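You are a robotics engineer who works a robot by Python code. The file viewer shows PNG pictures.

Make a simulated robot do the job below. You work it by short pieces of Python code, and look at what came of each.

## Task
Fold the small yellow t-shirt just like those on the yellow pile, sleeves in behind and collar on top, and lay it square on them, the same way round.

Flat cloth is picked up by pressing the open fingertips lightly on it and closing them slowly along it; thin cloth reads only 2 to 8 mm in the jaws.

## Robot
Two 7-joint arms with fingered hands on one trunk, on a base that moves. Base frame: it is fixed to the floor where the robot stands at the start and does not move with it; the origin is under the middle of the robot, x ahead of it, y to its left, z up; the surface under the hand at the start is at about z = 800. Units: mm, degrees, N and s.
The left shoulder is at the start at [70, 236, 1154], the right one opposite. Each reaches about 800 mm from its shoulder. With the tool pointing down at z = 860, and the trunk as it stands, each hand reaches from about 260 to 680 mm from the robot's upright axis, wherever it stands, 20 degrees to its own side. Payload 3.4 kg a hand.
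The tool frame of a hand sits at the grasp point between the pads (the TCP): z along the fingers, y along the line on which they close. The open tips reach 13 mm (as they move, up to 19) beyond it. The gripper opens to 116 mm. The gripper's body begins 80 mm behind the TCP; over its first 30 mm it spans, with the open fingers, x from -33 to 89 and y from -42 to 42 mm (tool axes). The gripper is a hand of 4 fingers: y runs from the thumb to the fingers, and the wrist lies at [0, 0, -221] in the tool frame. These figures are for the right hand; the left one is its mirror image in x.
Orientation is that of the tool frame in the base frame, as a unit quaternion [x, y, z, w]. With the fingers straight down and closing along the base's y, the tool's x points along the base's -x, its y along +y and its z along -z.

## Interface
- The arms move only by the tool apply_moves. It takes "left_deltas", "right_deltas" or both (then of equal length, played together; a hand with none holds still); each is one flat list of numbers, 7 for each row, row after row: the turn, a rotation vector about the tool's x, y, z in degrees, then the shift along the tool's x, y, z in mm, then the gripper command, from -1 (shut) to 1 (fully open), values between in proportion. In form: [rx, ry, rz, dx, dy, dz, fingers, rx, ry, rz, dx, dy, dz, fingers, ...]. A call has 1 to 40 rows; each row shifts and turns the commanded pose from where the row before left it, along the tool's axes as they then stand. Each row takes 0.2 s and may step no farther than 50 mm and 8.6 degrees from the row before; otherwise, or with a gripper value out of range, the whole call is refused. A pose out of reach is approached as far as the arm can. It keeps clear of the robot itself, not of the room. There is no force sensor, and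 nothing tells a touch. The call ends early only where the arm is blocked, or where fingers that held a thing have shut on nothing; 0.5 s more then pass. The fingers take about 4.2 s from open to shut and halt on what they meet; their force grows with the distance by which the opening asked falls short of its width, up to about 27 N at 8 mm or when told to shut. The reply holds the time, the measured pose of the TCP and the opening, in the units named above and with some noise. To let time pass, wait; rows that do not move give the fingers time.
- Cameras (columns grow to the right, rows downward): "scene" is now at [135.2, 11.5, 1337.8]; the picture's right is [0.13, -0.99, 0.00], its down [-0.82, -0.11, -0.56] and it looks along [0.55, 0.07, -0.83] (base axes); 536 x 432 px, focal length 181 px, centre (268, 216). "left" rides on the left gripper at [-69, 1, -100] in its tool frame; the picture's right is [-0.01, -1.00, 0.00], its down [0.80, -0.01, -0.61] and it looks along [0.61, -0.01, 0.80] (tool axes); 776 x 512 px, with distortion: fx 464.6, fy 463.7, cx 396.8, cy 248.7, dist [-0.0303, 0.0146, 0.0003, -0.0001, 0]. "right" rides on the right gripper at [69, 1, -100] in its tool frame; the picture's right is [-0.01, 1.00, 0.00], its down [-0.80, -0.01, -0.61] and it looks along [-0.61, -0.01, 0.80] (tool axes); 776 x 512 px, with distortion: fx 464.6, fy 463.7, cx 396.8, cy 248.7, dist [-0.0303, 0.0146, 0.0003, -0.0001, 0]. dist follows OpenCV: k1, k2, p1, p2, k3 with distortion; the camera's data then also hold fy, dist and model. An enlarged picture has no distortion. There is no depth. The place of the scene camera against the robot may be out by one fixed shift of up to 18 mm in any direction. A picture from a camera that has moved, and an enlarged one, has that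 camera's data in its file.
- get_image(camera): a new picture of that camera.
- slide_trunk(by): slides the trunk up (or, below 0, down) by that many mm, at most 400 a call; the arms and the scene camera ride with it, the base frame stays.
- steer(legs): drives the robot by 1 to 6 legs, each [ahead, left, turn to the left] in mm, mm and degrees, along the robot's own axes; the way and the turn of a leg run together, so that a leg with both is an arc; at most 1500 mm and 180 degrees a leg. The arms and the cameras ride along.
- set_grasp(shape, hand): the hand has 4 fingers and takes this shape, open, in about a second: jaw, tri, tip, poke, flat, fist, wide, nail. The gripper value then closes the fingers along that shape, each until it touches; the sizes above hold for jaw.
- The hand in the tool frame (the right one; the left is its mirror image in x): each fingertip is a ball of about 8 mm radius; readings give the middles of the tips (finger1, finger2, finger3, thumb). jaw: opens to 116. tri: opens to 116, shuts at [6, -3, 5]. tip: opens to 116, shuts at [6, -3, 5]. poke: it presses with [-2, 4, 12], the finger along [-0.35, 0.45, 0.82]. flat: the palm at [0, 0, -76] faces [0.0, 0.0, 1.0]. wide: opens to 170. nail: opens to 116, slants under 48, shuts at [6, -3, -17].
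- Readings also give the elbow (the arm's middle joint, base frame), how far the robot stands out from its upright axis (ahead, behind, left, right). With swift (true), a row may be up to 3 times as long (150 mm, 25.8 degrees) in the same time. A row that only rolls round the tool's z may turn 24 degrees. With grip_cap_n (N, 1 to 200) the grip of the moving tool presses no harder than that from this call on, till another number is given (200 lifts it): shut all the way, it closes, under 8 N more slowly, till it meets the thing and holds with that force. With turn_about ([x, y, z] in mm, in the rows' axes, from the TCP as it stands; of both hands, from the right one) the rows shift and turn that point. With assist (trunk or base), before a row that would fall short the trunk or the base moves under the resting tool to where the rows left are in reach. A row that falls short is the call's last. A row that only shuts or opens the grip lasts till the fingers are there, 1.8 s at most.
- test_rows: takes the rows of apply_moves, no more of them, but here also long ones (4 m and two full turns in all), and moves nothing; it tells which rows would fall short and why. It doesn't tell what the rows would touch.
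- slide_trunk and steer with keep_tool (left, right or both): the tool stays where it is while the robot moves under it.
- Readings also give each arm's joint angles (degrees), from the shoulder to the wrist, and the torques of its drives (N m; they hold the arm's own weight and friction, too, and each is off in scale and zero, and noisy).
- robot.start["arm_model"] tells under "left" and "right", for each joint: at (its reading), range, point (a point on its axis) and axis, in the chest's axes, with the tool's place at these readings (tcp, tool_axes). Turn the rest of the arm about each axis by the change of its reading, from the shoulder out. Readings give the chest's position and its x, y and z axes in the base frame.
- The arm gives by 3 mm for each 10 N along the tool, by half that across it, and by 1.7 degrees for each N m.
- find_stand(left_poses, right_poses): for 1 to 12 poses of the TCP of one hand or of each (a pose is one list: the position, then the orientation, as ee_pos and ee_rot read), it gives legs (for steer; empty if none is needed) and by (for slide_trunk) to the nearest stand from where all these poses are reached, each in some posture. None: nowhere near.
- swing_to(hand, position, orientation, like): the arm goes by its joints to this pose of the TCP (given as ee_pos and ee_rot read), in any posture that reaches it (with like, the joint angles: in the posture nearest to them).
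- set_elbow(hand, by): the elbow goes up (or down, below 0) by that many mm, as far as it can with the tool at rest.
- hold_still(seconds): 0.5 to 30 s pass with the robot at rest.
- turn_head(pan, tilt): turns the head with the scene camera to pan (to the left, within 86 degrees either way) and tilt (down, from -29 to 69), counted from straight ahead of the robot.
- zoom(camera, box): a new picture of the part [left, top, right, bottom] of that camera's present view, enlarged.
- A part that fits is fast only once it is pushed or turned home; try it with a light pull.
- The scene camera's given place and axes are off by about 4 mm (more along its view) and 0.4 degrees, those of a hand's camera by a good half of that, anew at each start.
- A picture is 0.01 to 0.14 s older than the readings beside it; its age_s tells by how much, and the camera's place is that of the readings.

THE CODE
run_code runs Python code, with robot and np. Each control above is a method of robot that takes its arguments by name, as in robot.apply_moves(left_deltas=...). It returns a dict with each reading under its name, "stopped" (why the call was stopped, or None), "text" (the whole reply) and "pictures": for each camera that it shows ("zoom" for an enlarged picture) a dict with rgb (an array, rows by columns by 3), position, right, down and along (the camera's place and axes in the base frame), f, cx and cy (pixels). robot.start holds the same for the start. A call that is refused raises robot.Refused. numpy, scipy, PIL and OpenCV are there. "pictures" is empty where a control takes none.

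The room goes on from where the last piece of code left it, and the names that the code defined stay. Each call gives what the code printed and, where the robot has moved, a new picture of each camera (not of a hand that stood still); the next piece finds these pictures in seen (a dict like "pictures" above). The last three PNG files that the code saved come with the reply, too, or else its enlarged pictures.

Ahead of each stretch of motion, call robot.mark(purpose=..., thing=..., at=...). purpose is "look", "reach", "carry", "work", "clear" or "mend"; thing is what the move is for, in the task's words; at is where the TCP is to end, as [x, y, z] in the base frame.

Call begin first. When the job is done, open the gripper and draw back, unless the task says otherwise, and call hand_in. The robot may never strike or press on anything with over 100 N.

Request:
begin()

```text
The code runs in /workdir/runs/start0.
clock: 0.0
left_ee_pos: [521.2, 255.8, 1097.6]
left_ee_rot: [0.0, 1.0, 0.002, -0.001]
left_grip_width: 115.8
left_shape: jaw
left_fingertips: [[-18.8, 66.0, 4.5], [18.2, 65.8, 4.8], [19.1, -65.3, 4.8], [-19.1, -67.1, 5.2]]
left_joint angles: [124.2, 42.9, -110.6, 80.5, -66.7, 97.8, -55.5]
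left_joint torques: [10.03, -3.14, 4.57, -1.83, 0.12, -0.21, 0.05]
left_elbow: [256.0, 403.0, 1269.0]
right_ee_pos: [403.4, -79.9, 1087.3]
right_ee_rot: [-0.001, 1.0, -0.001, -0.001]
right_grip_width: 115.8
right_shape: jaw
right_fingertips: [[19.3, 65.9, 5.2], [-18.7, 65.2, 5.1], [-19.1, -65.8, 5.1], [18.6, -65.8, 5.4]]
right_joint angles: [114.9, 32.8, -89.5, 105.1, 113.9, -97.9, -16.1]
right_joint torques: [10.13, -0.63, 5.58, -1.95, 0.05, -0.15, -0.02]
right_elbow: [292.0, -360.0, 1257.0]
trunk travel left (down, up): [-661.0, 279.0]
robot x, y, heading: [-0.8, 3.5, 0.1]
stands out: [620.0, 260.0, 480.0, 420.0]
chest position: [3.4, 0.6, 1154.0]
chest axes: [[1.0, 0.0, -0.0029], [0.0, 1.0, -0.0005], [0.0029, 0.0005, 1.0]]
head pan, tilt: [7.6, 55.8]
at 0 s; pictures: scene, right, left
```

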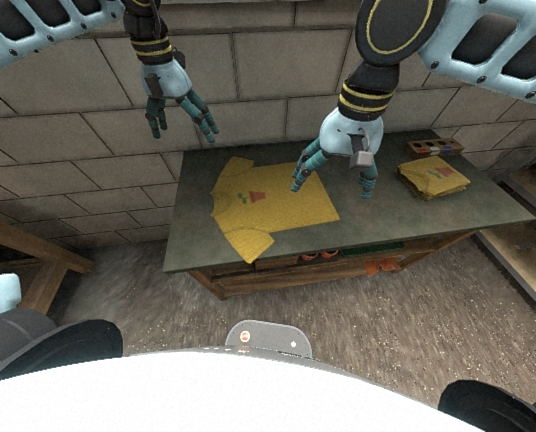

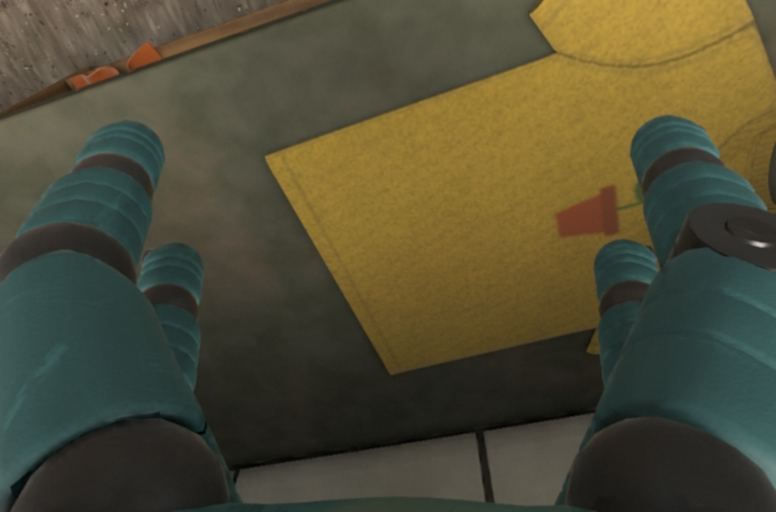

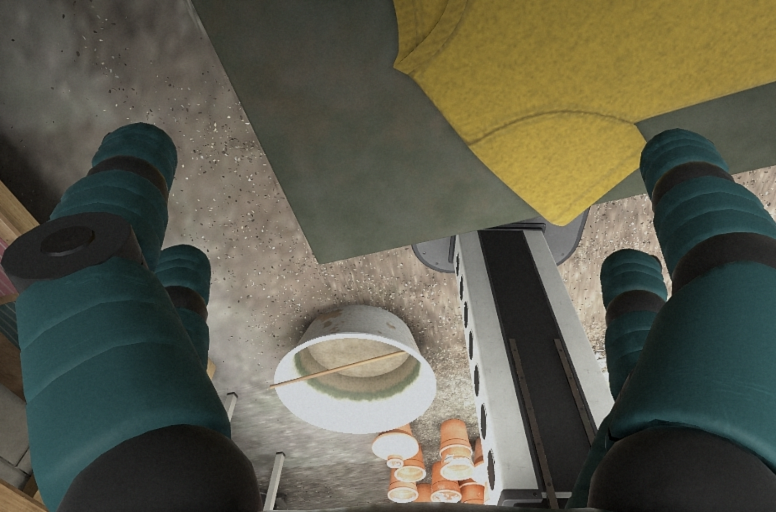

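```python
from PIL import Image
print(robot.start.keys())
for k,v in robot.start['pictures'].items():
    print(k, {kk:vv for kk,vv in v.items() if kk!='rgb'})
a=robot.zoom(camera='scene',box=[385,130,485,210])
b=robot.zoom(camera='scene',box=[190,135,360,275])
for z,n in ((a,'a'),(b,'b')):
    p=z['pictures']['zoom']; print({kk:vv for kk,vv in p.items() if kk!='rgb'},p['rgb'].shape)
    Image.fromarray(p['rgb']).save(n+'.png')
print(robot.start['arm_model'])
```

```text
dict_keys(['stopped', 'text', 'clock', 'left_ee_pos', 'left_ee_rot', 'left_grip_width', 'left_shape', 'left_fingertips', 'left_joint angles', 'left_joint torques', 'left_elbow', 'right_ee_pos', 'right_ee_rot', 'right_grip_width', 'right_shape', 'right_fingertips', 'right_joint angles', 'right_joint torques', 'right_elbow', 'trunk travel left (down, up)', 'robot x, y, heading', 'stands out', 'chest position', 'chest axes', 'head pan, tilt', 'pictures', 'arm_model'])
scene {'position': array([ 135.2,   11.5, 1337.8]), 'right': array([ 1.331e-01, -9.911e-01,  1.000e-04]), 'down': array([-0.8218, -0.1104, -0.559 ]), 'along': array([ 0.554 ,  0.0743, -0.8292]), 'f': 181.2, 'cx': 268.0, 'cy': 216.0, 'age_s': 0.12}
right {'position': array([ 334.5,  -77.7, 1187.2]), 'right': array([ 0.0075,  1.    , -0.0015]), 'down': array([ 0.7965, -0.005 ,  0.6046]), 'along': array([ 0.6046, -0.0058, -0.7965]), 'f': 464.6, 'cx': 396.8, 'cy': 248.7, 'fy': 463.7, 'dist': array([-0.0303,  0.0146,  0.0003, -0.0001,  0.    ]), 'model': 'radial', 'age_s': 0.133}
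left {'position': array([ 591.6,  256. , 1198.2]), 'right': array([ 0.0091, -1.    , -0.0036]), 'down': array([-0.7942, -0.0094,  0.6075]), 'along': array([-0.6075, -0.0027, -0.7943]), 'f': 464.6, 'cx': 396.8, 'cy': 248.7, 'fy': 463.7, 'dist': array([-0.0303,  0.0146,  0.0003, -0.0001,  0.    ]), 'model': 'radial', 'age_s': 0.117}
{'position': array([ 135.2,   11.5, 1337.8]), 'right': array([ 1.331e-01, -9.911e-01,  1.000e-04]), 'down': array([-0.8218, -0.1104, -0.559 ]), 'along': array([ 0.554 ,  0.0743, -0.8292]), 'f': 971.2, 'cx': -627.1, 'cy': 462.6, 'age_s': 0.12} (432, 536, 3)
{'position': array([ 135.2,   11.5, 1337.8]), 'right': array([ 1.331e-01, -9.911e-01,  1.000e-04]), 'down': array([-0.8218, -0.1104, -0.559 ]), 'along': array([ 0.554 ,  0.0743, -0.8292]), 'f': 559.1, 'cx': 246.4, 'cy': 249.9, 'age_s': 0.12} (432, 536, 3)
{'left': {'at': [124.22, 42.95, -110.62, 80.46, -66.75, 97.75, -55.46], 'range': [[-66.0, 170.0], [-23.0, 147.0], [-147.0, 147.0], [2.0, 144.0], [-164.0, 164.0], [-115.0, 115.0], [-172.0, 172.0]], 'point': [[66.6, 168.6, 0.4], [66.6, 235.5, 0.4], [116.2, 291.4, 34.4], [252.6, 402.2, 115.5], [345.4, 370.0, 140.2], [513.7, 253.9, 168.4], [513.9, 254.1, 113.4]], 'axis': [[0.0, -1.0, -0.0005], [-0.5648, -0.0004, 0.8252], [-0.604, -0.6811, -0.4138], [0.3306, 0.2583, -0.9078], [-0.8152, 0.5627, -0.1368], [0.5674, 0.8234, 0.006], [-0.005, -0.0038, 1.0]], 'slides': [False, False, False, False, False, False, False], 'tcp': [514.8, 254.7, -53.0], 'tool_axes': [[-1.0, 0.0006, -0.005], [0.0006, 1.0, 0.0038], [0.005, 0.0038, -1.0]]}, 'right': {'at': [114.87, 32.85, -89.53, 105.12, 113.91, -97.86, -16.05], 'range': [[-66.0, 170.0], [-23.0, 147.0], [-147.0, 147.0], [2.0, 144.0], [-164.0, 164.0], [-115.0, 115.0], [-172.0, 172.0]], 'point': [[66.6, -169.7, 0.2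], [66.6, -236.6, 0.2], [129.1, -281.2, 29.3], [288.8, -361.0, 104.1], [340.0, -277.2, 129.0], [396.2, -80.6, 157.1], [396.4, -80.7, 102.1]], 'axis': [[0.0, -1.0, -0.0005], [0.4232, 0.0004, -0.9061], [0.7612, -0.5426, 0.3552], [-0.4272, -0.0073, 0.9041], [0.2725, 0.9524, 0.1364], [0.9613, -0.2755, 0.0036], [0.0033, -0.0013, -1.0]], 'slides': [False, False, False, False, False, False, False], 'tcp': [396.9, -80.9, -64.3], 'tool_axes': [[-1.0, -0.0011, -0.0033], [-0.0011, 1.0, -0.0014], [0.0033, -0.0013, -1.0]]}}
at 0 s; pictures: a.png, b.png
```

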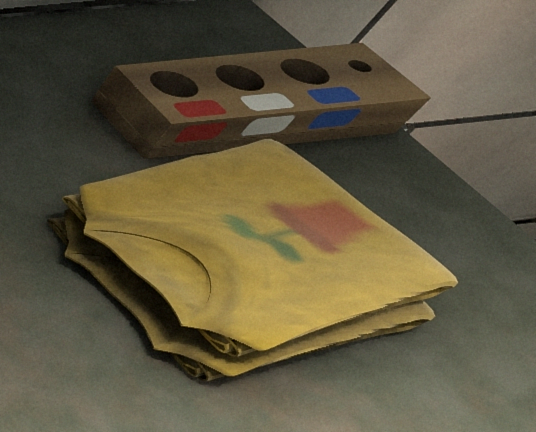

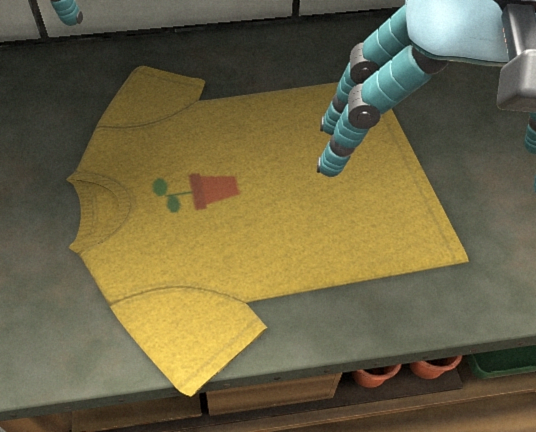

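```python
import cv2
from PIL import Image, ImageDraw
from scipy.spatial.transform import Rotation as R
def proj(p,P):
    P=np.asarray(P,float); d=P-p['position']
    z=d@p['along']; x=d@p['right']/z; y=d@p['down']/z
    if 'dist' in p and p['dist'] is not None:
        k1,k2,p1,p2,k3=p['dist']; r2=x*x+y*y; s=1+k1*r2+k2*r2*r2+k3*r2**3
        x,y=x*s+2*p1*x*y+p2*(r2+2*x*x), y*s+p1*(r2+2*y*y)+2*p2*x*y
    return np.stack([p['cx']+p['f']*x,p['cy']+p.get('fy',p['f'])*y],-1),z
def ray(p,uv):
    x=(uv[0]-p['cx'])/p['f']; y=(uv[1]-p['cy'])/p.get('fy',p['f'])
    if 'dist' in p and p['dist'] is not None:
        x,y=cv2.undistortPoints(np.array([[[x,y]]],float),np.eye(3),np.array(p['dist']))[0,0]
    d=p['along']+x*p['right']+y*p['down']; return d/np.linalg.norm(d)
def hit(p,uv,z=800):
    d=ray(p,uv); return p['position']+d*(z-p['position'][2])/d[2]
def tri(obs):
    A=np.zeros((3,3));b=np.zeros(3)
    for p,uv in obs:
        d=ray(p,uv);M=np.eye(3)-np.outer(d,d);A+=M;b+=M@p['position']
    X=np.linalg.solve(A,b)
    return X,[np.round(proj(p,X)[0]-uv,1) for p,uv in obs]
def ortho(ps,x0,x1,y0,y1,z=800,s=1.0,grid=50,name=None):
    # up = +x, left = +y
    xs=np.arange(x1,x0,-1/s); ys=np.arange(y1,y0,-1/s)
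    X,Y=np.meshgrid(xs,ys,indexing='ij'); P=np.stack([X,Y,np.full_like(X,z)],-1)
    out=np.zeros(X.shape+(3,),np.uint8)
    for p in ps:
        uv,d=proj(p,P); h,w=p['rgb'].shape[:2]
        m=(d>0)&(uv[...,0]>=0)&(uv[...,0]<w-1)&(uv[...,1]>=0)&(uv[...,1]<h-1)
        im=cv2.remap(p['rgb'],(uv[...,0]-.5).astype(np.float32),(uv[...,1]-.5).astype(np.float32),cv2.INTER_LINEAR)
        out[m]=im[m]
    I=Image.fromarray(out); D=ImageDraw.Draw(I,'RGBA')
    if grid:
        for x in range(int(np.ceil(x0/grid))*grid,int(x1)+1,grid):
            D.line([(0,(x1-x)*s),(I.width,(x1-x)*s)],fill=(255,255,255,60)); D.text((2,(x1-x)*s),str(x),fill=(0,255,255))
        for y in range(int(np.ceil(y0/grid))*grid,int(y1)+1,grid):
            D.line([((y1-y)*s,0),((y1-y)*s,I.height)],fill=(255,255,255,60)); D.text(((y1-y)*s+2,2),str(y),fill=(0,255,255))
    if name: I.save(name)
    return I
def Z(cam,box): return robot.zoom(camera=cam,box=list(box))['pictures']['zoom']
S0=robot.start['pictures']
zs=[S0['scene']]
for u in range(150,536,80):
    for v in (120,185,250):
        zs.append(Z('scene',[min(u,446),v,min(u,446)+90,v+72]))
ortho(zs,250,800,-750,400,s=1.1,name='o.png')
ortho([S0['right']],250,800,-300,400,s=1.1,name='or.png')
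ortho([S0['left']],250,800,-300,400,s=1.1,name='ol.png')
```

```text
at 0 s; pictures: o.png, or.png, ol.png
```

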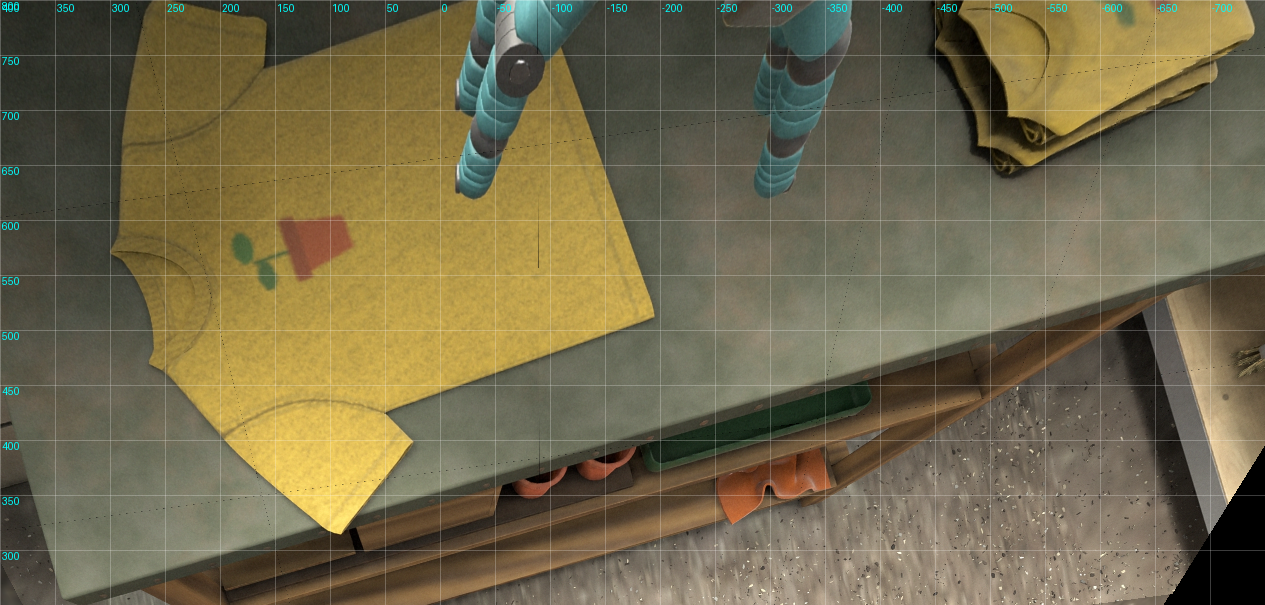

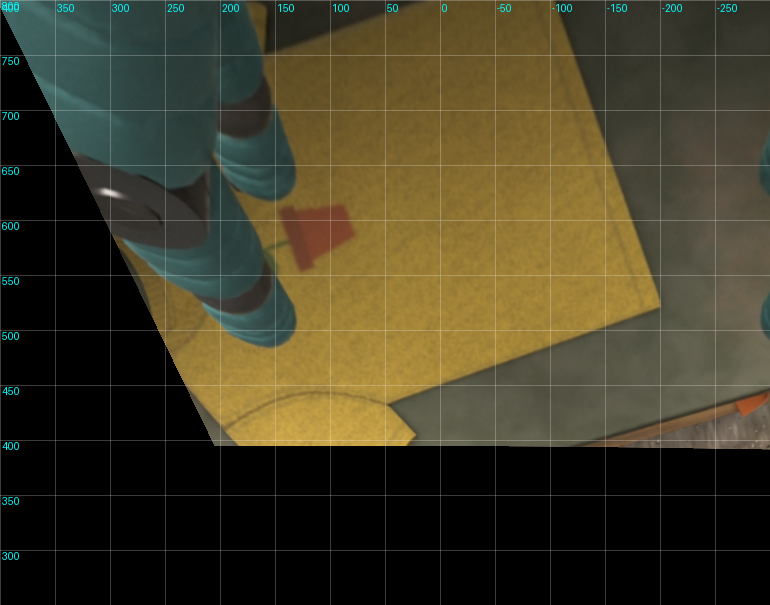

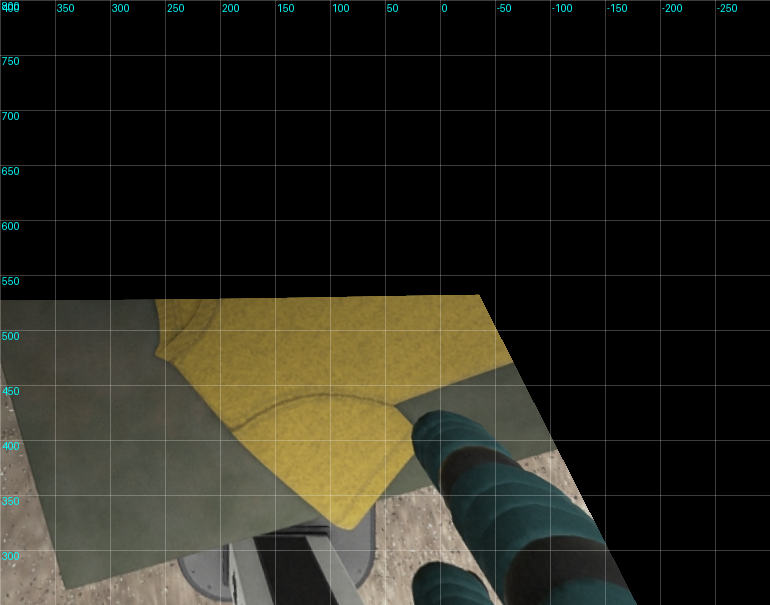

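```python
print(tri([(S0['right'],(556.5,53)),(S0['left'],(636,124))]))
print(tri([(S0['right'],(530,15)),(S0['left'],(648,140))]))
for z in (790,800,810): print(z,hit(S0['right'],(556.5,53),z),hit(S0['left'],(636,124),z))
zb=b['pictures']['zoom']; za=a['pictures']['zoom']
print(tri([(S0['right'],(556.5,53)),(zb,(247,301))]))
print(tri([(S0['right'],(264.5,156)),(zb,(468.5,261))]))
print(tri([(S0['left'],(393,67)),(zb,(68.5,247))]))
ortho(zs,230,1080,-900,450,s=0.95,name='o.png')
p=Z('scene',[392,148,472,212]); Image.fromarray(p['rgb']).resize((1072,864),Image.LANCZOS).save('a.png')
zp=p
ortho([za,zp],600,950,-780,-400,z=825,s=2.5,name='op.png')
```

```text
(array([432.58053223,  45.16617174, 806.54380592]), [array([-1.5,  1.7]), array([-1.5,  1.3])])
(array([409.57918155,  22.36193565, 792.27482872]), [array([-3.5,  4.2]), array([-3.3,  2.9])])
790 [435.54598277  51.48562029 790.        ] [427.15277376  35.27358643 790.        ]
800 [433.0020255   48.23321293 800.        ] [431.18136823  40.6808969  800.        ]
810 [430.45806823  44.98080557 810.        ] [435.2099627   46.08820738 810.        ]
(array([435.63195963,  51.67168515, 787.09929322]), [array([-0.8, -0.8]), array([-0.5, -0.6])])
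(array([ 540.8591063 , -211.25934505,  760.21576298]), [array([1.7, 0.3]), array([1.4, 0.4])])
(array([474.84930536, 263.28336556, 796.2329372 ]), [array([-4.4,  2.4]), array([ 3.7, -0.7])])
at 0 s; pictures: o.png, a.png, op.png
```

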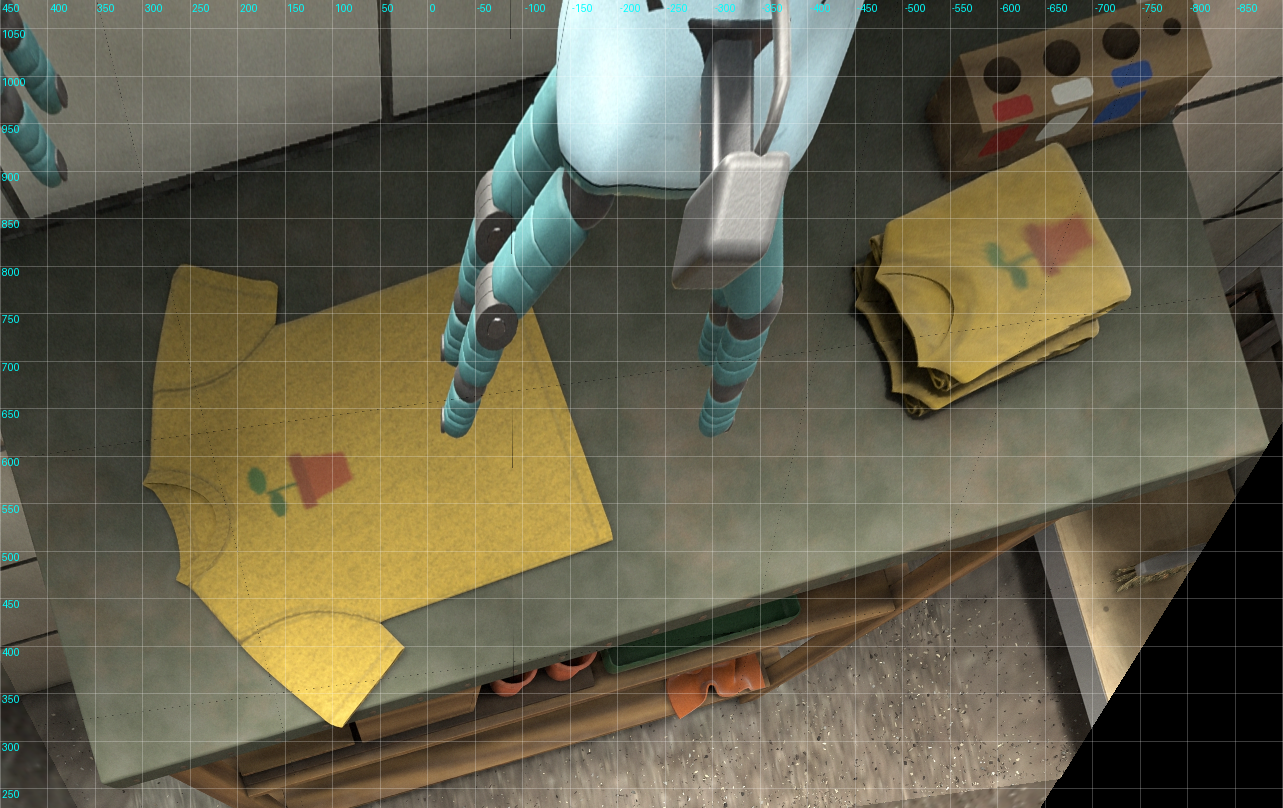

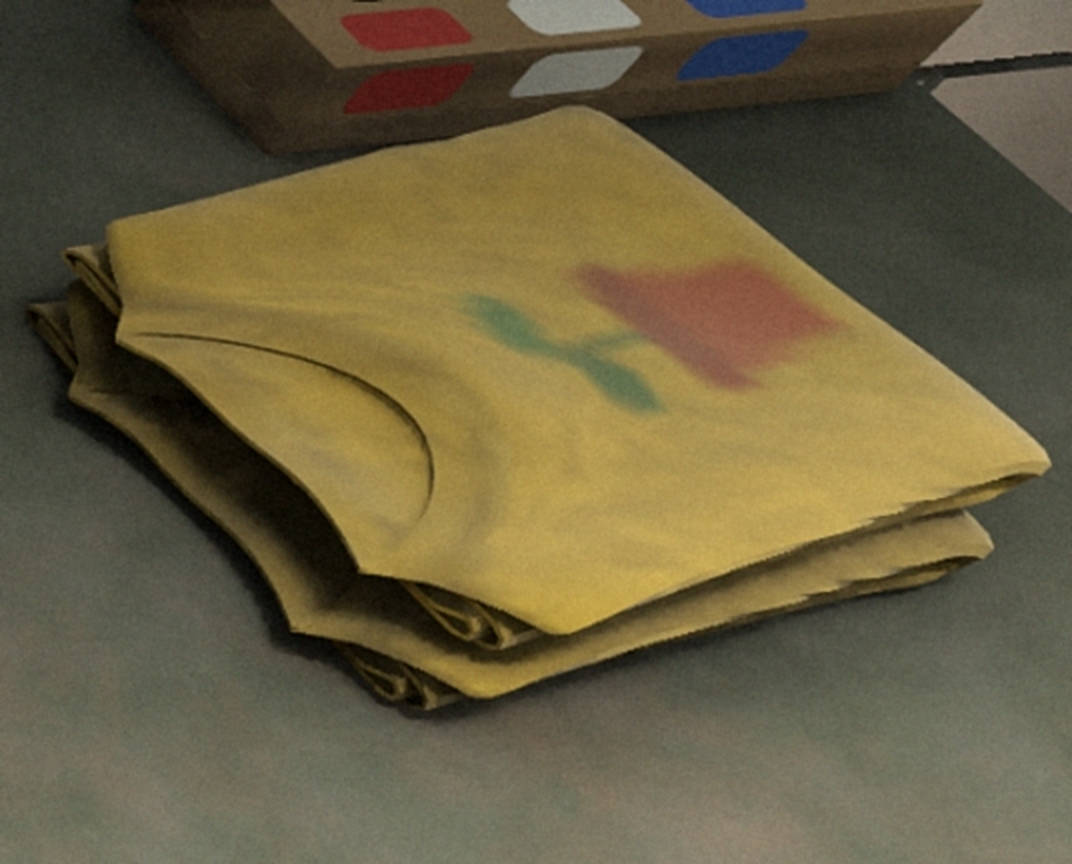

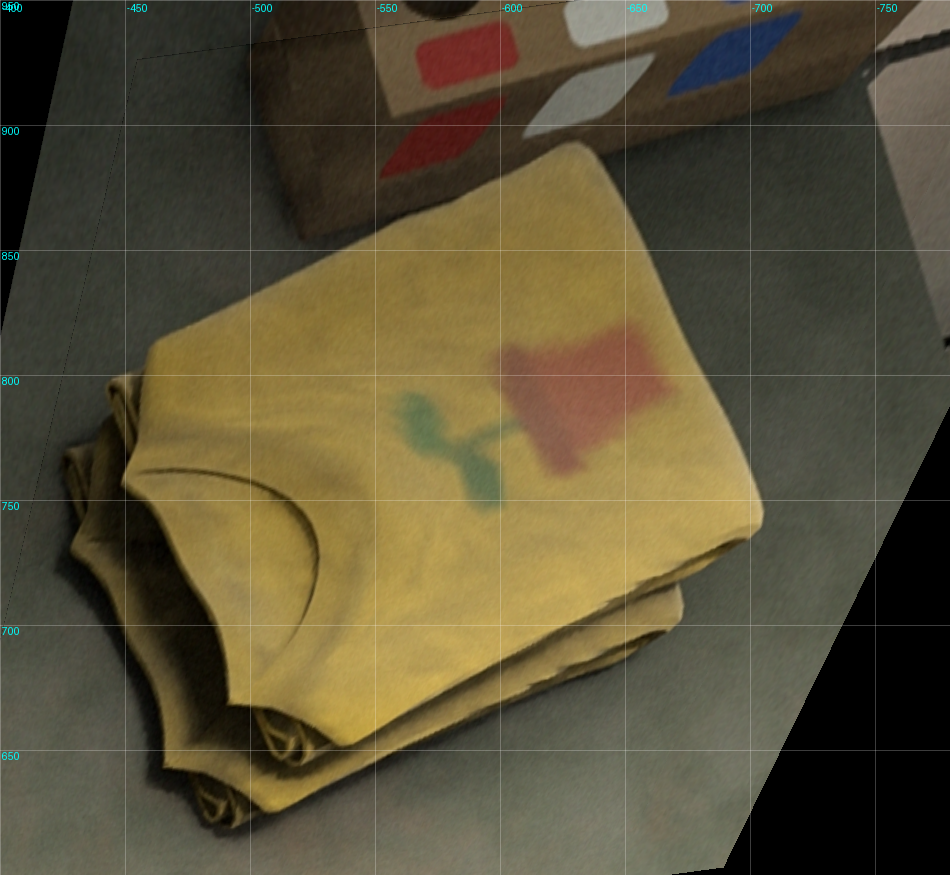

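```python
p1=Z('scene',[200,178,260,226]); p2=Z('left',[370,0,520,100]); p3=Z('left',[500,110,680,240])
for p,n in ((p1,'a'),(p2,'b'),(p3,'c')): Image.fromarray(p['rgb']).save(n+'.png')
for z in (100,200,300): print(hit(S0['scene'],(268,320),z))
```

```text
[223.80918261  23.27028556 100.        ]
[216.65058004  22.3193819  200.        ]
[209.49197747  21.36847823 300.        ]
at 0 s; pictures: a.png, b.png, c.png
```

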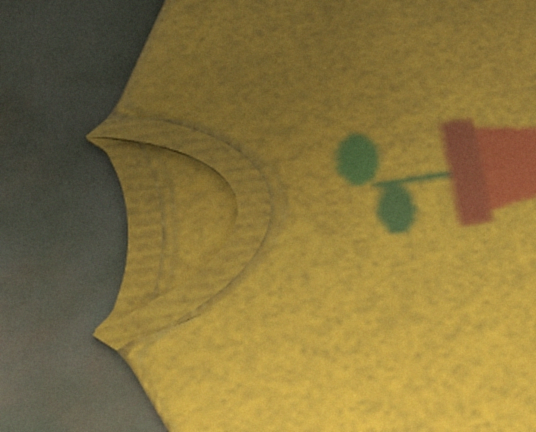

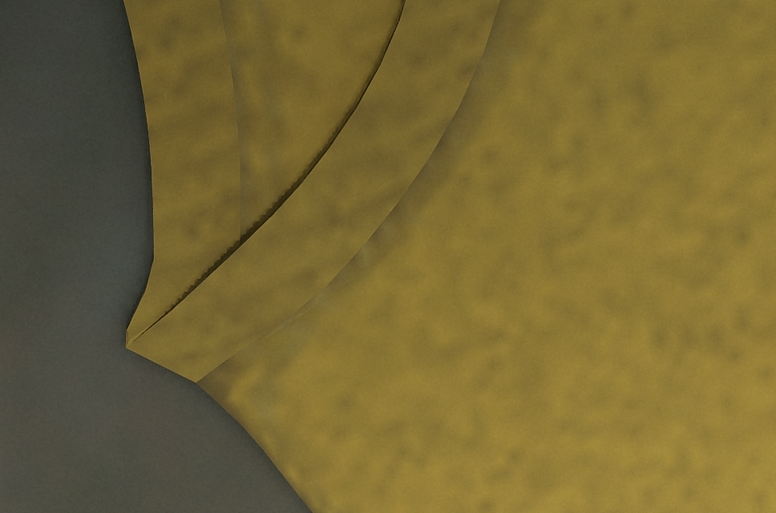

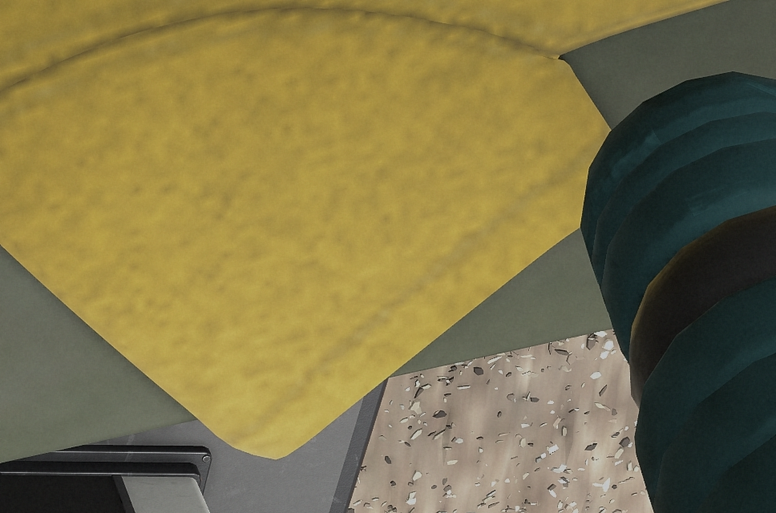

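```python
from scipy.optimize import least_squares
pr1=Z('right',[230,120,330,186]); pr2=Z('right',[500,0,650,99]); pr3=Z('right',[350,320,450,386]); pr4=Z('right',[540,170,660,249])
pl1=Z('left',[590,90,690,156]); pl2=Z('left',[370,30,470,96])
ps1=Z('scene',[300,180,360,228]); ps2=Z('scene',[230,215,290,263]); ps3=Z('scene',[222,175,282,223])
def sheet(ps,name,cols=3,sc=1.0):
    w=max(p['rgb'].shape[1] for p in ps);h=max(p['rgb'].shape[0] for p in ps)
    rows=(len(ps)+cols-1)//cols
    I=Image.new('RGB',(w*cols,h*rows))
    for i,p in enumerate(ps): I.paste(Image.fromarray(p['rgb']),((i%cols)*w,(i//cols)*h))
    if sc!=1: I=I.resize((int(I.width*sc),int(I.height*sc)),Image.LANCZOS)
    I.save(name)
sheet([pr1,pr2,pr3,pr4],'a.png',2); sheet([pl1,pl2],'b.png',2); sheet([ps1,ps2,ps3],'c.png',3)
```

```text
at 0 s; pictures: a.png, b.png, c.png
```

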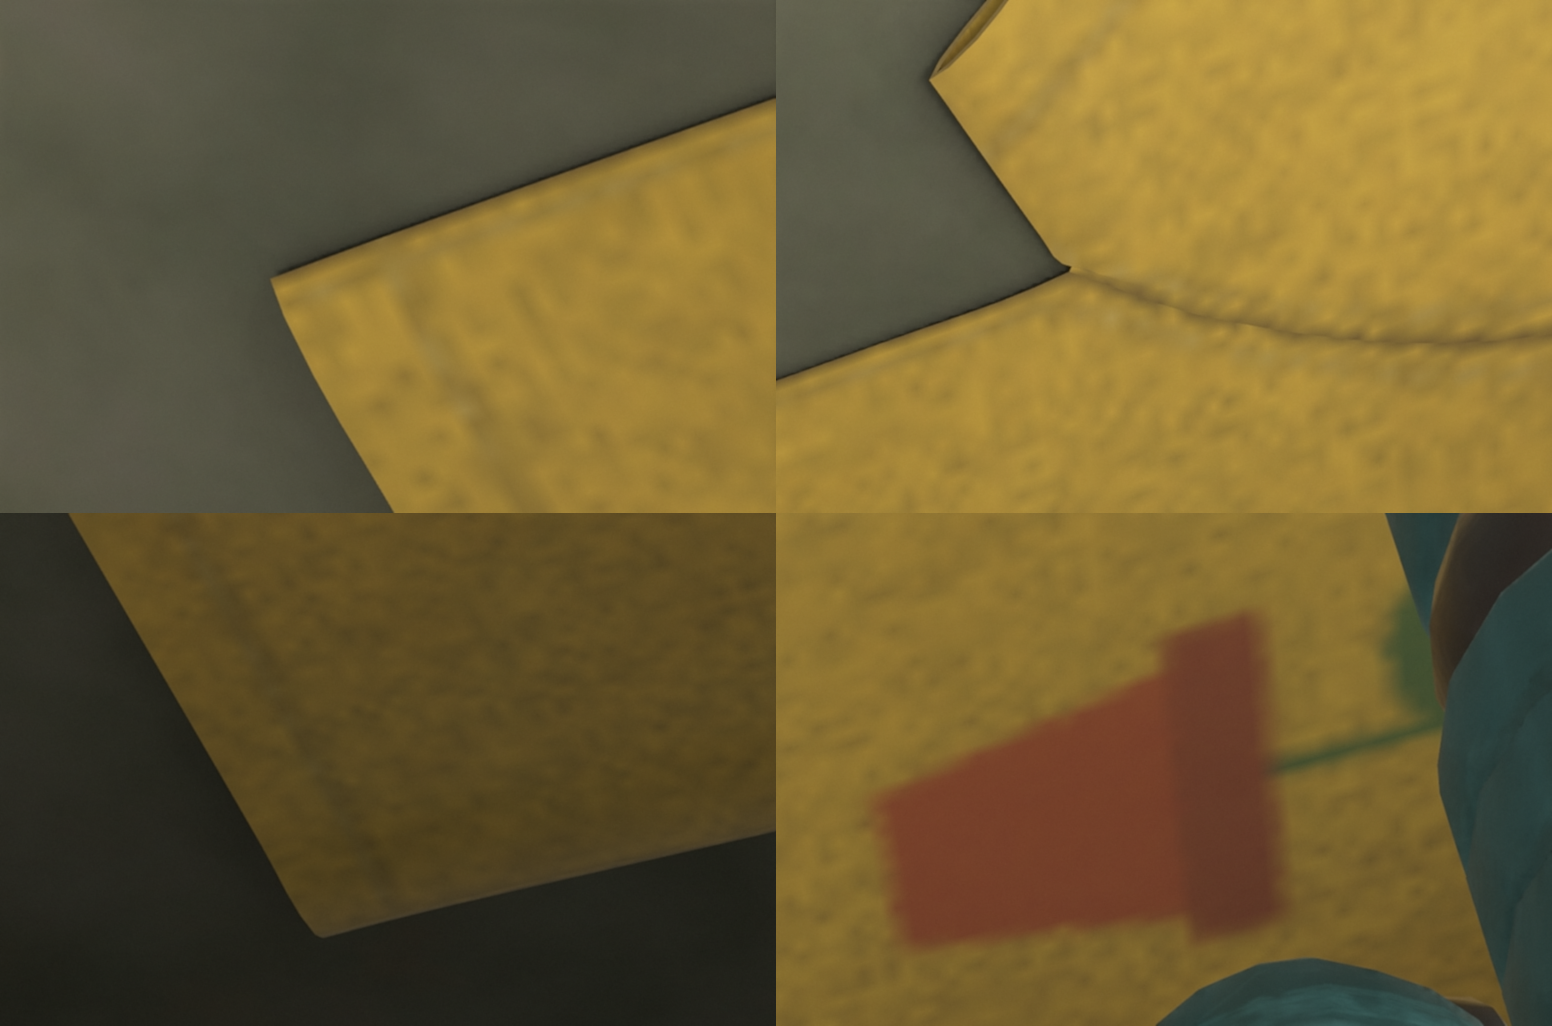

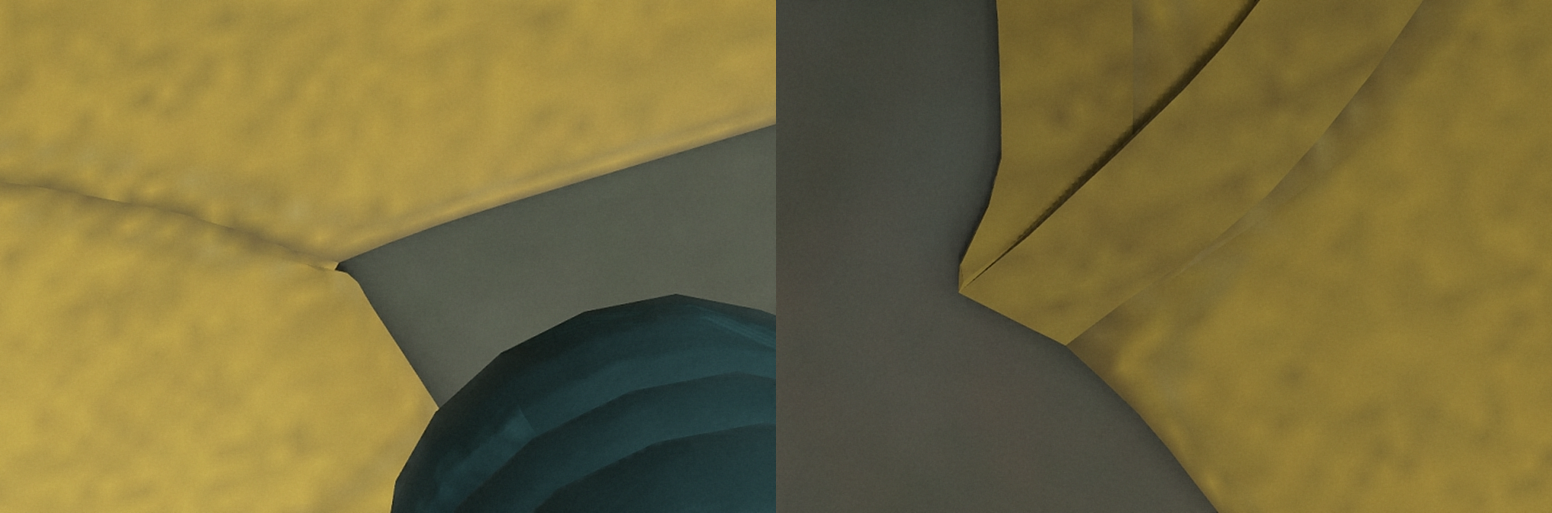

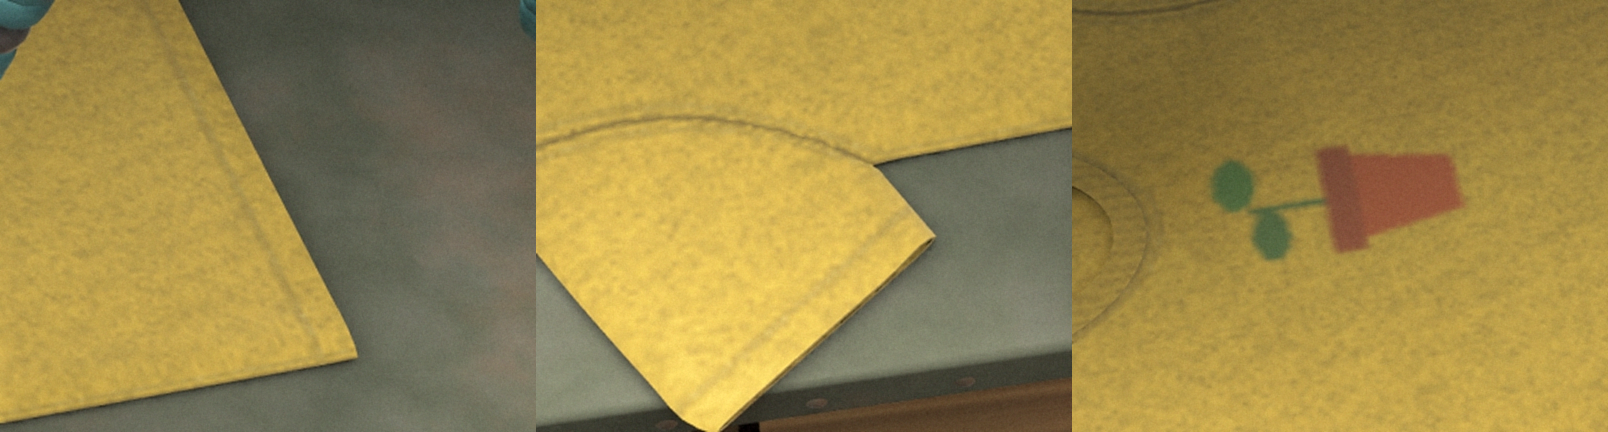

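```python
np.set_printoptions(precision=1,suppress=True,linewidth=160)
print(tri([(pr2,(1070-776,268)),(pl1,(338,266))]))
zc=804
pairs=[((pr1,(271,279)),(ps1,(357,357))),((pr2,(1070-776,268)),(ps2,(874-536,165))),((pr2,(930-776,79)),(ps2,(935-536,237))),
((pl1,(338,266)),(ps2,(874-536,165))),((pl2,(959-776,292)),(p1,(93,335))),((pr4,(1257-776,609-513)),(ps3,(1336-1072,253))),((pr4,(912-776,950-513)),(ps3,(1450-1072,154)))]
for (pa,ua),(pb,ub) in pairs: print(hit(pa,ua,zc),hit(pb,ub,zc),hit(pa,ua,zc)-hit(pb,ub,zc))
def shifted(p,d):
    q=dict(p); q['position']=p['position']+np.array(d); return q
f=lambda d: np.concatenate([(hit(pa,ua,zc)-hit(shifted(pb,d),ub,zc))[:2] for (pa,ua),(pb,ub) in pairs])
sol=least_squares(f,[0,0,0]); print(sol.x,sol.fun); dS=sol.x
pts={'hemN':hit(pr1,(271,279),zc),'hemF':hit(pr3,(321,937-513),zc),'pitN':hit(pr2,(294,268),zc),
'colN':hit(shifted(p1,dS),(93,335),zc),'colF':hit(shifted(p1,dS),(85,137),zc),
'pitF':hit(shifted(zb,dS),(200,99),zc),'tipF':hit(shifted(zb,dS),(138,66),zc),'lowF':hit(shifted(zb,dS),(205,79),zc),'tipN':hit(shifted(zb,dS),(190,396),zc),'lowN':hit(shifted(zb,dS),(267,327),zc),
'shN':hit(shifted(zb,dS),(110,303),zc),'shF':hit(shifted(zb,dS),(96,127),zc)}
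C0=(pts['colN']+pts['colF'])/2; H0=(pts['hemN']+pts['hemF'])/2
ax=(H0-C0)/np.linalg.norm(H0-C0); sx=np.array([-ax[1],ax[0],0]); print(C0,H0,np.degrees(np.arctan2(sx[1],sx[0])))
for k,v in pts.items(): print(k,v,np.array([(v-C0)@sx,(v-C0)@ax]))
```

```text
(array([431.8,  46. , 804.6]), [array([-7.3,  8. ]), array([-10.4,   9.3])])
[ 519.3 -198.9  804. ] [ 509.6 -192.7  804. ] [ 9.7 -6.2  0. ]
[430.8  47.1 804. ] [422.8  50.6 804. ] [ 8.  -3.5  0. ]
[404.  21. 804.] [396.3  24.7 804. ] [ 7.7 -3.7  0. ]
[432.7  44.9 804. ] [422.8  50.6 804. ] [ 9.9 -5.8  0. ]
[478.8 259.2 804. ] [467.4 263.  804. ] [11.4 -3.8  0. ]
[550.4 125.2 804. ] [541.  127.8 804. ] [ 9.4 -2.6  0. ]
[612.   87.3 804. ] [601.6  88.6 804. ] [10.4 -1.3  0. ]
[ 7.  -4.2  3.9] [-0.  -0.5 -1.1  0.4 -1.2  0.4  0.9 -1.9  2.  -1.5 -0.6  0.7  0.1  2.4]
[527.3 278.6 804. ] [ 675.9 -144.   804. ] 19.370839572071215
hemN [ 519.3 -198.9  804. ] [-166.   447.8]
hemF [832.5 -89.2 804. ] [166.  448.2]
pitN [430.8  47.1 804. ] [-167.9  186.4]
colN [476.8 260.7 804. ] [-53.6   0.2]
colF [577.8 296.6 804. ] [53.6 -0.2]
pitF [748.4 155.  804. ] [167.6 189.9]
tipF [807.5 259.6 804. ] [258.  110.9]
lowF [791.8 155.5 804. ] [208.7 203.9]
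tipN [321.8  87.5 804. ] [-257.2  112.2]
lowN [406.5  20.7 804. ] [-199.5  203.3]
shN [412.5 193.6 804. ] [-136.6   42.2]
shF [674.2 285.3 804. ] [140.8  42.4]
at 0 s; pictures: none, as the robot has not moved
```

```python
from scipy.spatial.transform import Slerp
AM=robot.start['arm_model']
def fk(h,q):
    m=AM[h]; Rm=np.eye(3); t=np.zeros(3); el=None
    for i in range(7):
        if i==3: el=Rm@np.array(m['point'][3])+t
        axv=np.array(m['axis'][i]); axv=axv/np.linalg.norm(axv); pt=np.array(m['point'][i])
        Ri=R.from_rotvec(axv*np.radians(q[i]-m['at'][i])).as_matrix()
        t=Rm@(pt-Ri@pt)+t; Rm=Rm@Ri
    return Rm@np.array(m['tcp'])+t, Rm@np.array(m['tool_axes']).T, el
def ik(h,p,Rm,q0=None):
    m=AM[h]; q0=np.array(m['at'] if q0 is None else q0,float); rg=np.array(m['range'])
    def f(q):
        P,M,_=fk(h,q); return np.concatenate([P-p,300*R.from_matrix(M@Rm.T).as_rotvec(),0.02*(q-q0)])
    s=least_squares(f,np.clip(q0,rg[:,0]+3,rg[:,1]-3),bounds=(rg[:,0]+2,rg[:,1]-2))
    return s.x,np.linalg.norm(s.fun[:6]),fk(h,s.x)[2]
UP=np.array([0,0,1.])
def Rside(phi,sx_=None):
    s=sx if sx_ is None else sx_; a_=np.array([s[1],-s[0],0]); ph=np.radians(phi)
    z=-UP*np.cos(ph)+s*np.sin(ph); return np.column_stack([a_,np.cross(z,a_),z])
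ex=np.array([1.,0,0])
for nm,d,z,ph in (('grabN',470,812,0),('topN',560,995,0),('endN',390,820,30),('grabF',542,812,0),('topF',385,985,0),('endF',520,820,-20),('endF',520,820,-30)):
    for h,y in (('left',174),('right',-174)):
        q,e,el=ik(h,np.array([d-3,y,z-1154]),Rside(ph,ex)); print(nm,h,q,round(e,1),el)
```

```text
grabN left [  98.6   37.8 -122.8   97.9  -86.3   62.    57.1] 0.0 [297.  384.3  20.1]
grabN right [  90.2   41.  -111.7   97.9   87.2  -68.7 -122.7] 0.0 [ 290.5 -396.1   -9.2]
topN left [ 116.3   26.7 -121.6   73.   -61.6   80.2   37.3] 0.0 [301.9 336.5 100.7]
topN right [ 101.    31.1  -96.3   73.    99.2  -92.4 -138.5] 0.0 [ 311.4 -353.7   45.2]
endN left [  72.4   60.4 -106.9  138.2 -151.4   74.4   91. ] 0.0 [215.9 459.7 -55. ]
endN right [ 108.3   44.2 -142.9  138.2   32.9  -61.9  -66.3] 0.0 [ 271.2 -415.1   44.3]
grabF left [  97.    26.8 -124.6   75.5  -74.4   61.8   42.8] 0.0 [321.3 337.9  16.1]
grabF right [  86.5   31.2 -107.1   75.5   91.9  -71.1 -135.5] 0.0 [ 313.9 -354.8  -22.9]
topF left [ 130.6   49.4 -123.9  123.3  -68.9   75.9   63.5] 0.0 [225.6 427.7 116.2]
topF right [ 103.3   55.1  -94.3  123.2  100.1  -91.5 -112. ] 0.0 [ 242.2 -444.6   39.7]
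endF left [  90.7   16.7 -122.6   51.6  -58.    83.4   27.2] 0.0 [335.7 291.  -11.1]
endF right [  81.1   20.2 -100.4   51.6  102.2  -91.6 -149.3] 0.0 [ 329.2 -304.5  -45.4]
endF left [  78.1   -0.4 -113.4   11.8  -63.5  103.    11.5] 1.9 [331.8 207.4 -66.5]
endF right [  76.8    0.3 -100.2   12.4  103.5 -104.2 -167.6] 1.9 [ 332.  -209.7  -66.6]
at 0 s; pictures: none, as the robot has not moved
```

```python
def SP(s,a,z): 
    v=C0+s*sx+a*ax; return np.array([v[0],v[1],z])
robot.mark(purpose='reach',thing='small yellow t-shirt',at=list(SP(-87,414,880)))
th=np.radians(19.3); d=np.array([82.8,-135.5]); c,s_=np.cos(th/2),np.sin(th/2)
leg=[float(d[0]*c+d[1]*s_),float(-d[0]*s_+d[1]*c),19.3]
r=robot.steer(legs=[leg]); print(r['text'])
```

```text
clock: 2.2
left_ee_pos: [489.7, 280.0, 1097.7]
left_ee_rot: [-0.166, 0.986, 0.001, -0.001]
left_grip_width: 115.8
left_shape: jaw
left_fingertips: [[-18.8, 66.0, 4.5], [18.2, 65.8, 4.8], [19.1, -65.3, 4.8], [-19.1, -67.1, 5.2]]
left_joint angles: [124.2, 42.9, -110.6, 80.4, -66.7, 97.8, -55.5]
left_joint torques: [10.02, -3.27, 4.56, -2.13, 0.13, -0.25, 0.02]
left_elbow: [192.0, 332.0, 1269.0]
right_ee_pos: [488.3, -75.5, 1087.7]
right_ee_rot: [-0.167, 0.986, -0.002, -0.001]
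right_grip_width: 115.8
right_shape: jaw
right_fingertips: [[19.3, 65.9, 5.2], [-18.7, 65.2, 5.1], [-19.1, -65.8, 5.1], [18.6, -65.8, 5.4]]
right_joint angles: [114.9, 32.7, -89.5, 105.0, 114.0, -97.9, -16.1]
right_joint torques: [10.11, -0.64, 5.35, -2.11, 0.05, -0.13, -0.07]
right_elbow: [476.0, -377.0, 1258.0]
trunk travel left (down, up): [-661.0, 279.0]
robot x, y, heading: [80.6, -133.0, 19.0]
stands out: [620.0, 260.0, 480.0, 420.0]
chest position: [84.1, -130.9, 1154.0]
chest axes: [[0.9448, 0.3276, -0.0027], [-0.3276, 0.9448, -0.0009], [0.0022, 0.0017, 1.0]]
head pan, tilt: [7.7, 55.8]
at 2 s; pictures: scene, right, left
```

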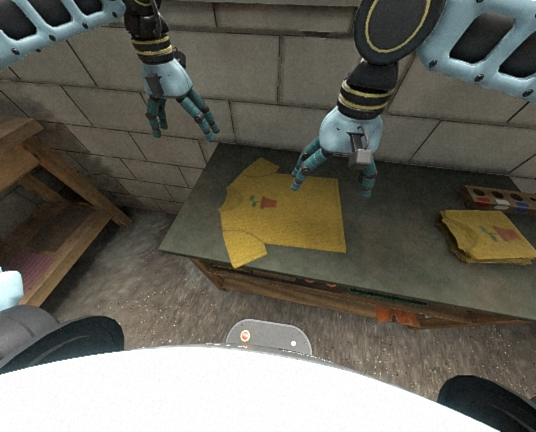

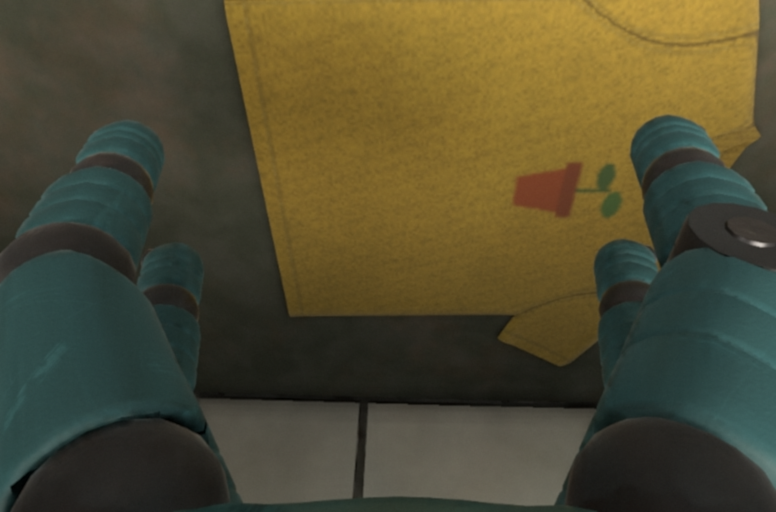

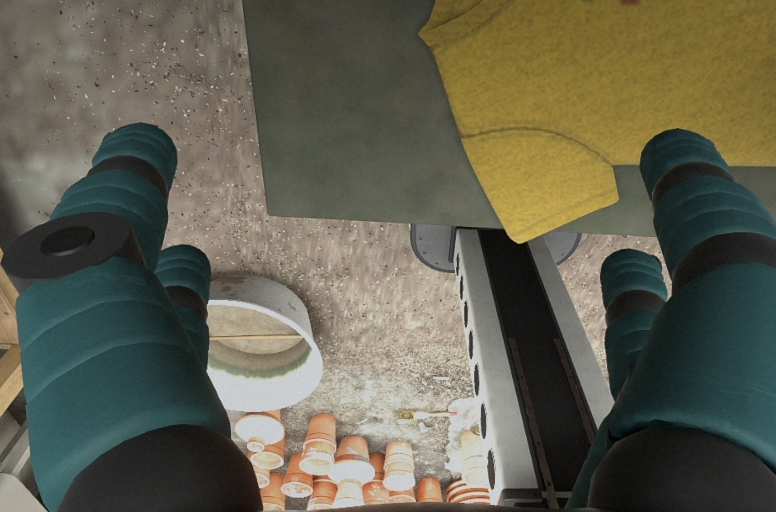

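```python
S1=dict(seen)
def rotz(d): return R.from_euler('z',d,degrees=True).as_matrix()
HEAD=19.0
def fix(p): return shifted(p,rotz(HEAD)@dS)
def orthoS(ps,s0,s1,a0,a1,z=803,k=1.5,grid=50,name=None,O=None,S=None):
    O=C0 if O is None else O; S=sx if S is None else S; A_=np.array([S[1],-S[0],0])
    ss=np.arange(s1,s0,-1/k); aa=np.arange(a0,a1,1/k)
    Sg,Ag=np.meshgrid(ss,aa,indexing='ij'); P=O+Sg[...,None]*S+Ag[...,None]*A_; P[...,2]=z
    out=np.zeros(Sg.shape+(3,),np.uint8)
    for p in ps:
        uv,d=proj(p,P); h,w=p['rgb'].shape[:2]
        m=(d>0)&(uv[...,0]>=1)&(uv[...,0]<w-1)&(uv[...,1]>=1)&(uv[...,1]<h-1)
        im=cv2.remap(p['rgb'],(uv[...,0]-.5).astype(np.float32),(uv[...,1]-.5).astype(np.float32),cv2.INTER_LINEAR)
        out[m]=im[m]
    I=Image.fromarray(out); D=ImageDraw.Draw(I,'RGBA')
    for x in range(int(np.ceil(s0/grid))*grid,int(s1)+1,grid):
        D.line([(0,(s1-x)*k),(I.width,(s1-x)*k)],fill=(255,255,255,60)); D.text((2,(s1-x)*k),str(x),fill=(0,255,255))
    for y in range(int(np.ceil(a0/grid))*grid,int(a1)+1,grid):
        D.line([((y-a0)*k,0),((y-a0)*k,I.height)],fill=(255,255,255,60)); D.text(((y-a0)*k+2,2),str(y),fill=(0,255,255))
    if name: I.save(name)
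    return I
def SA(P): return np.array([(P-C0)@sx,(P-C0)@ax,P[2]])
def scene_tiles(box,w=90,h=72):
    out=[]
    for u in range(box[0],box[2],w-8):
        for v in range(box[1],box[3],h-8):
            u_=min(u,536-w); v_=min(v,432-h); out.append(fix(Z('scene',[u_,v_,u_+w,v_+h])))
    return out
T=scene_tiles([195,150,355,275])
orthoS(T,-300,300,-100,500,name='a.png')
zp2=Z('scene',[432,192,536,276]); Image.fromarray(zp2['rgb']).resize((1072,864),Image.LANCZOS).save('b.png')
print(SA(hit(S1['right'],(289,316),804)),SA(hit(S1['left'],(418,35),804)),SA(hit(S1['left'],(612,165),804)),SA(hit(S1['right'],(760,135),804)),SA(hit(S1['right'],(514,316),804)))
print(tri([(S1['right'],(760,135)),(S1['left'],(418,35)),(pl2,(959-776,292))]))
```

```text
[166.  450.3 804. ] [-52.4   2.7 804. ] [-165.4  189.4  804. ] [-54.7   1.2 804. ] [168.5 187.7 804. ]
(array([477.8, 259.2, 803.3]), [array([-2. ,  1.3]), array([-1.1,  0.8]), array([0.3, 7.7])])
at 2 s; pictures: a.png, b.png
```

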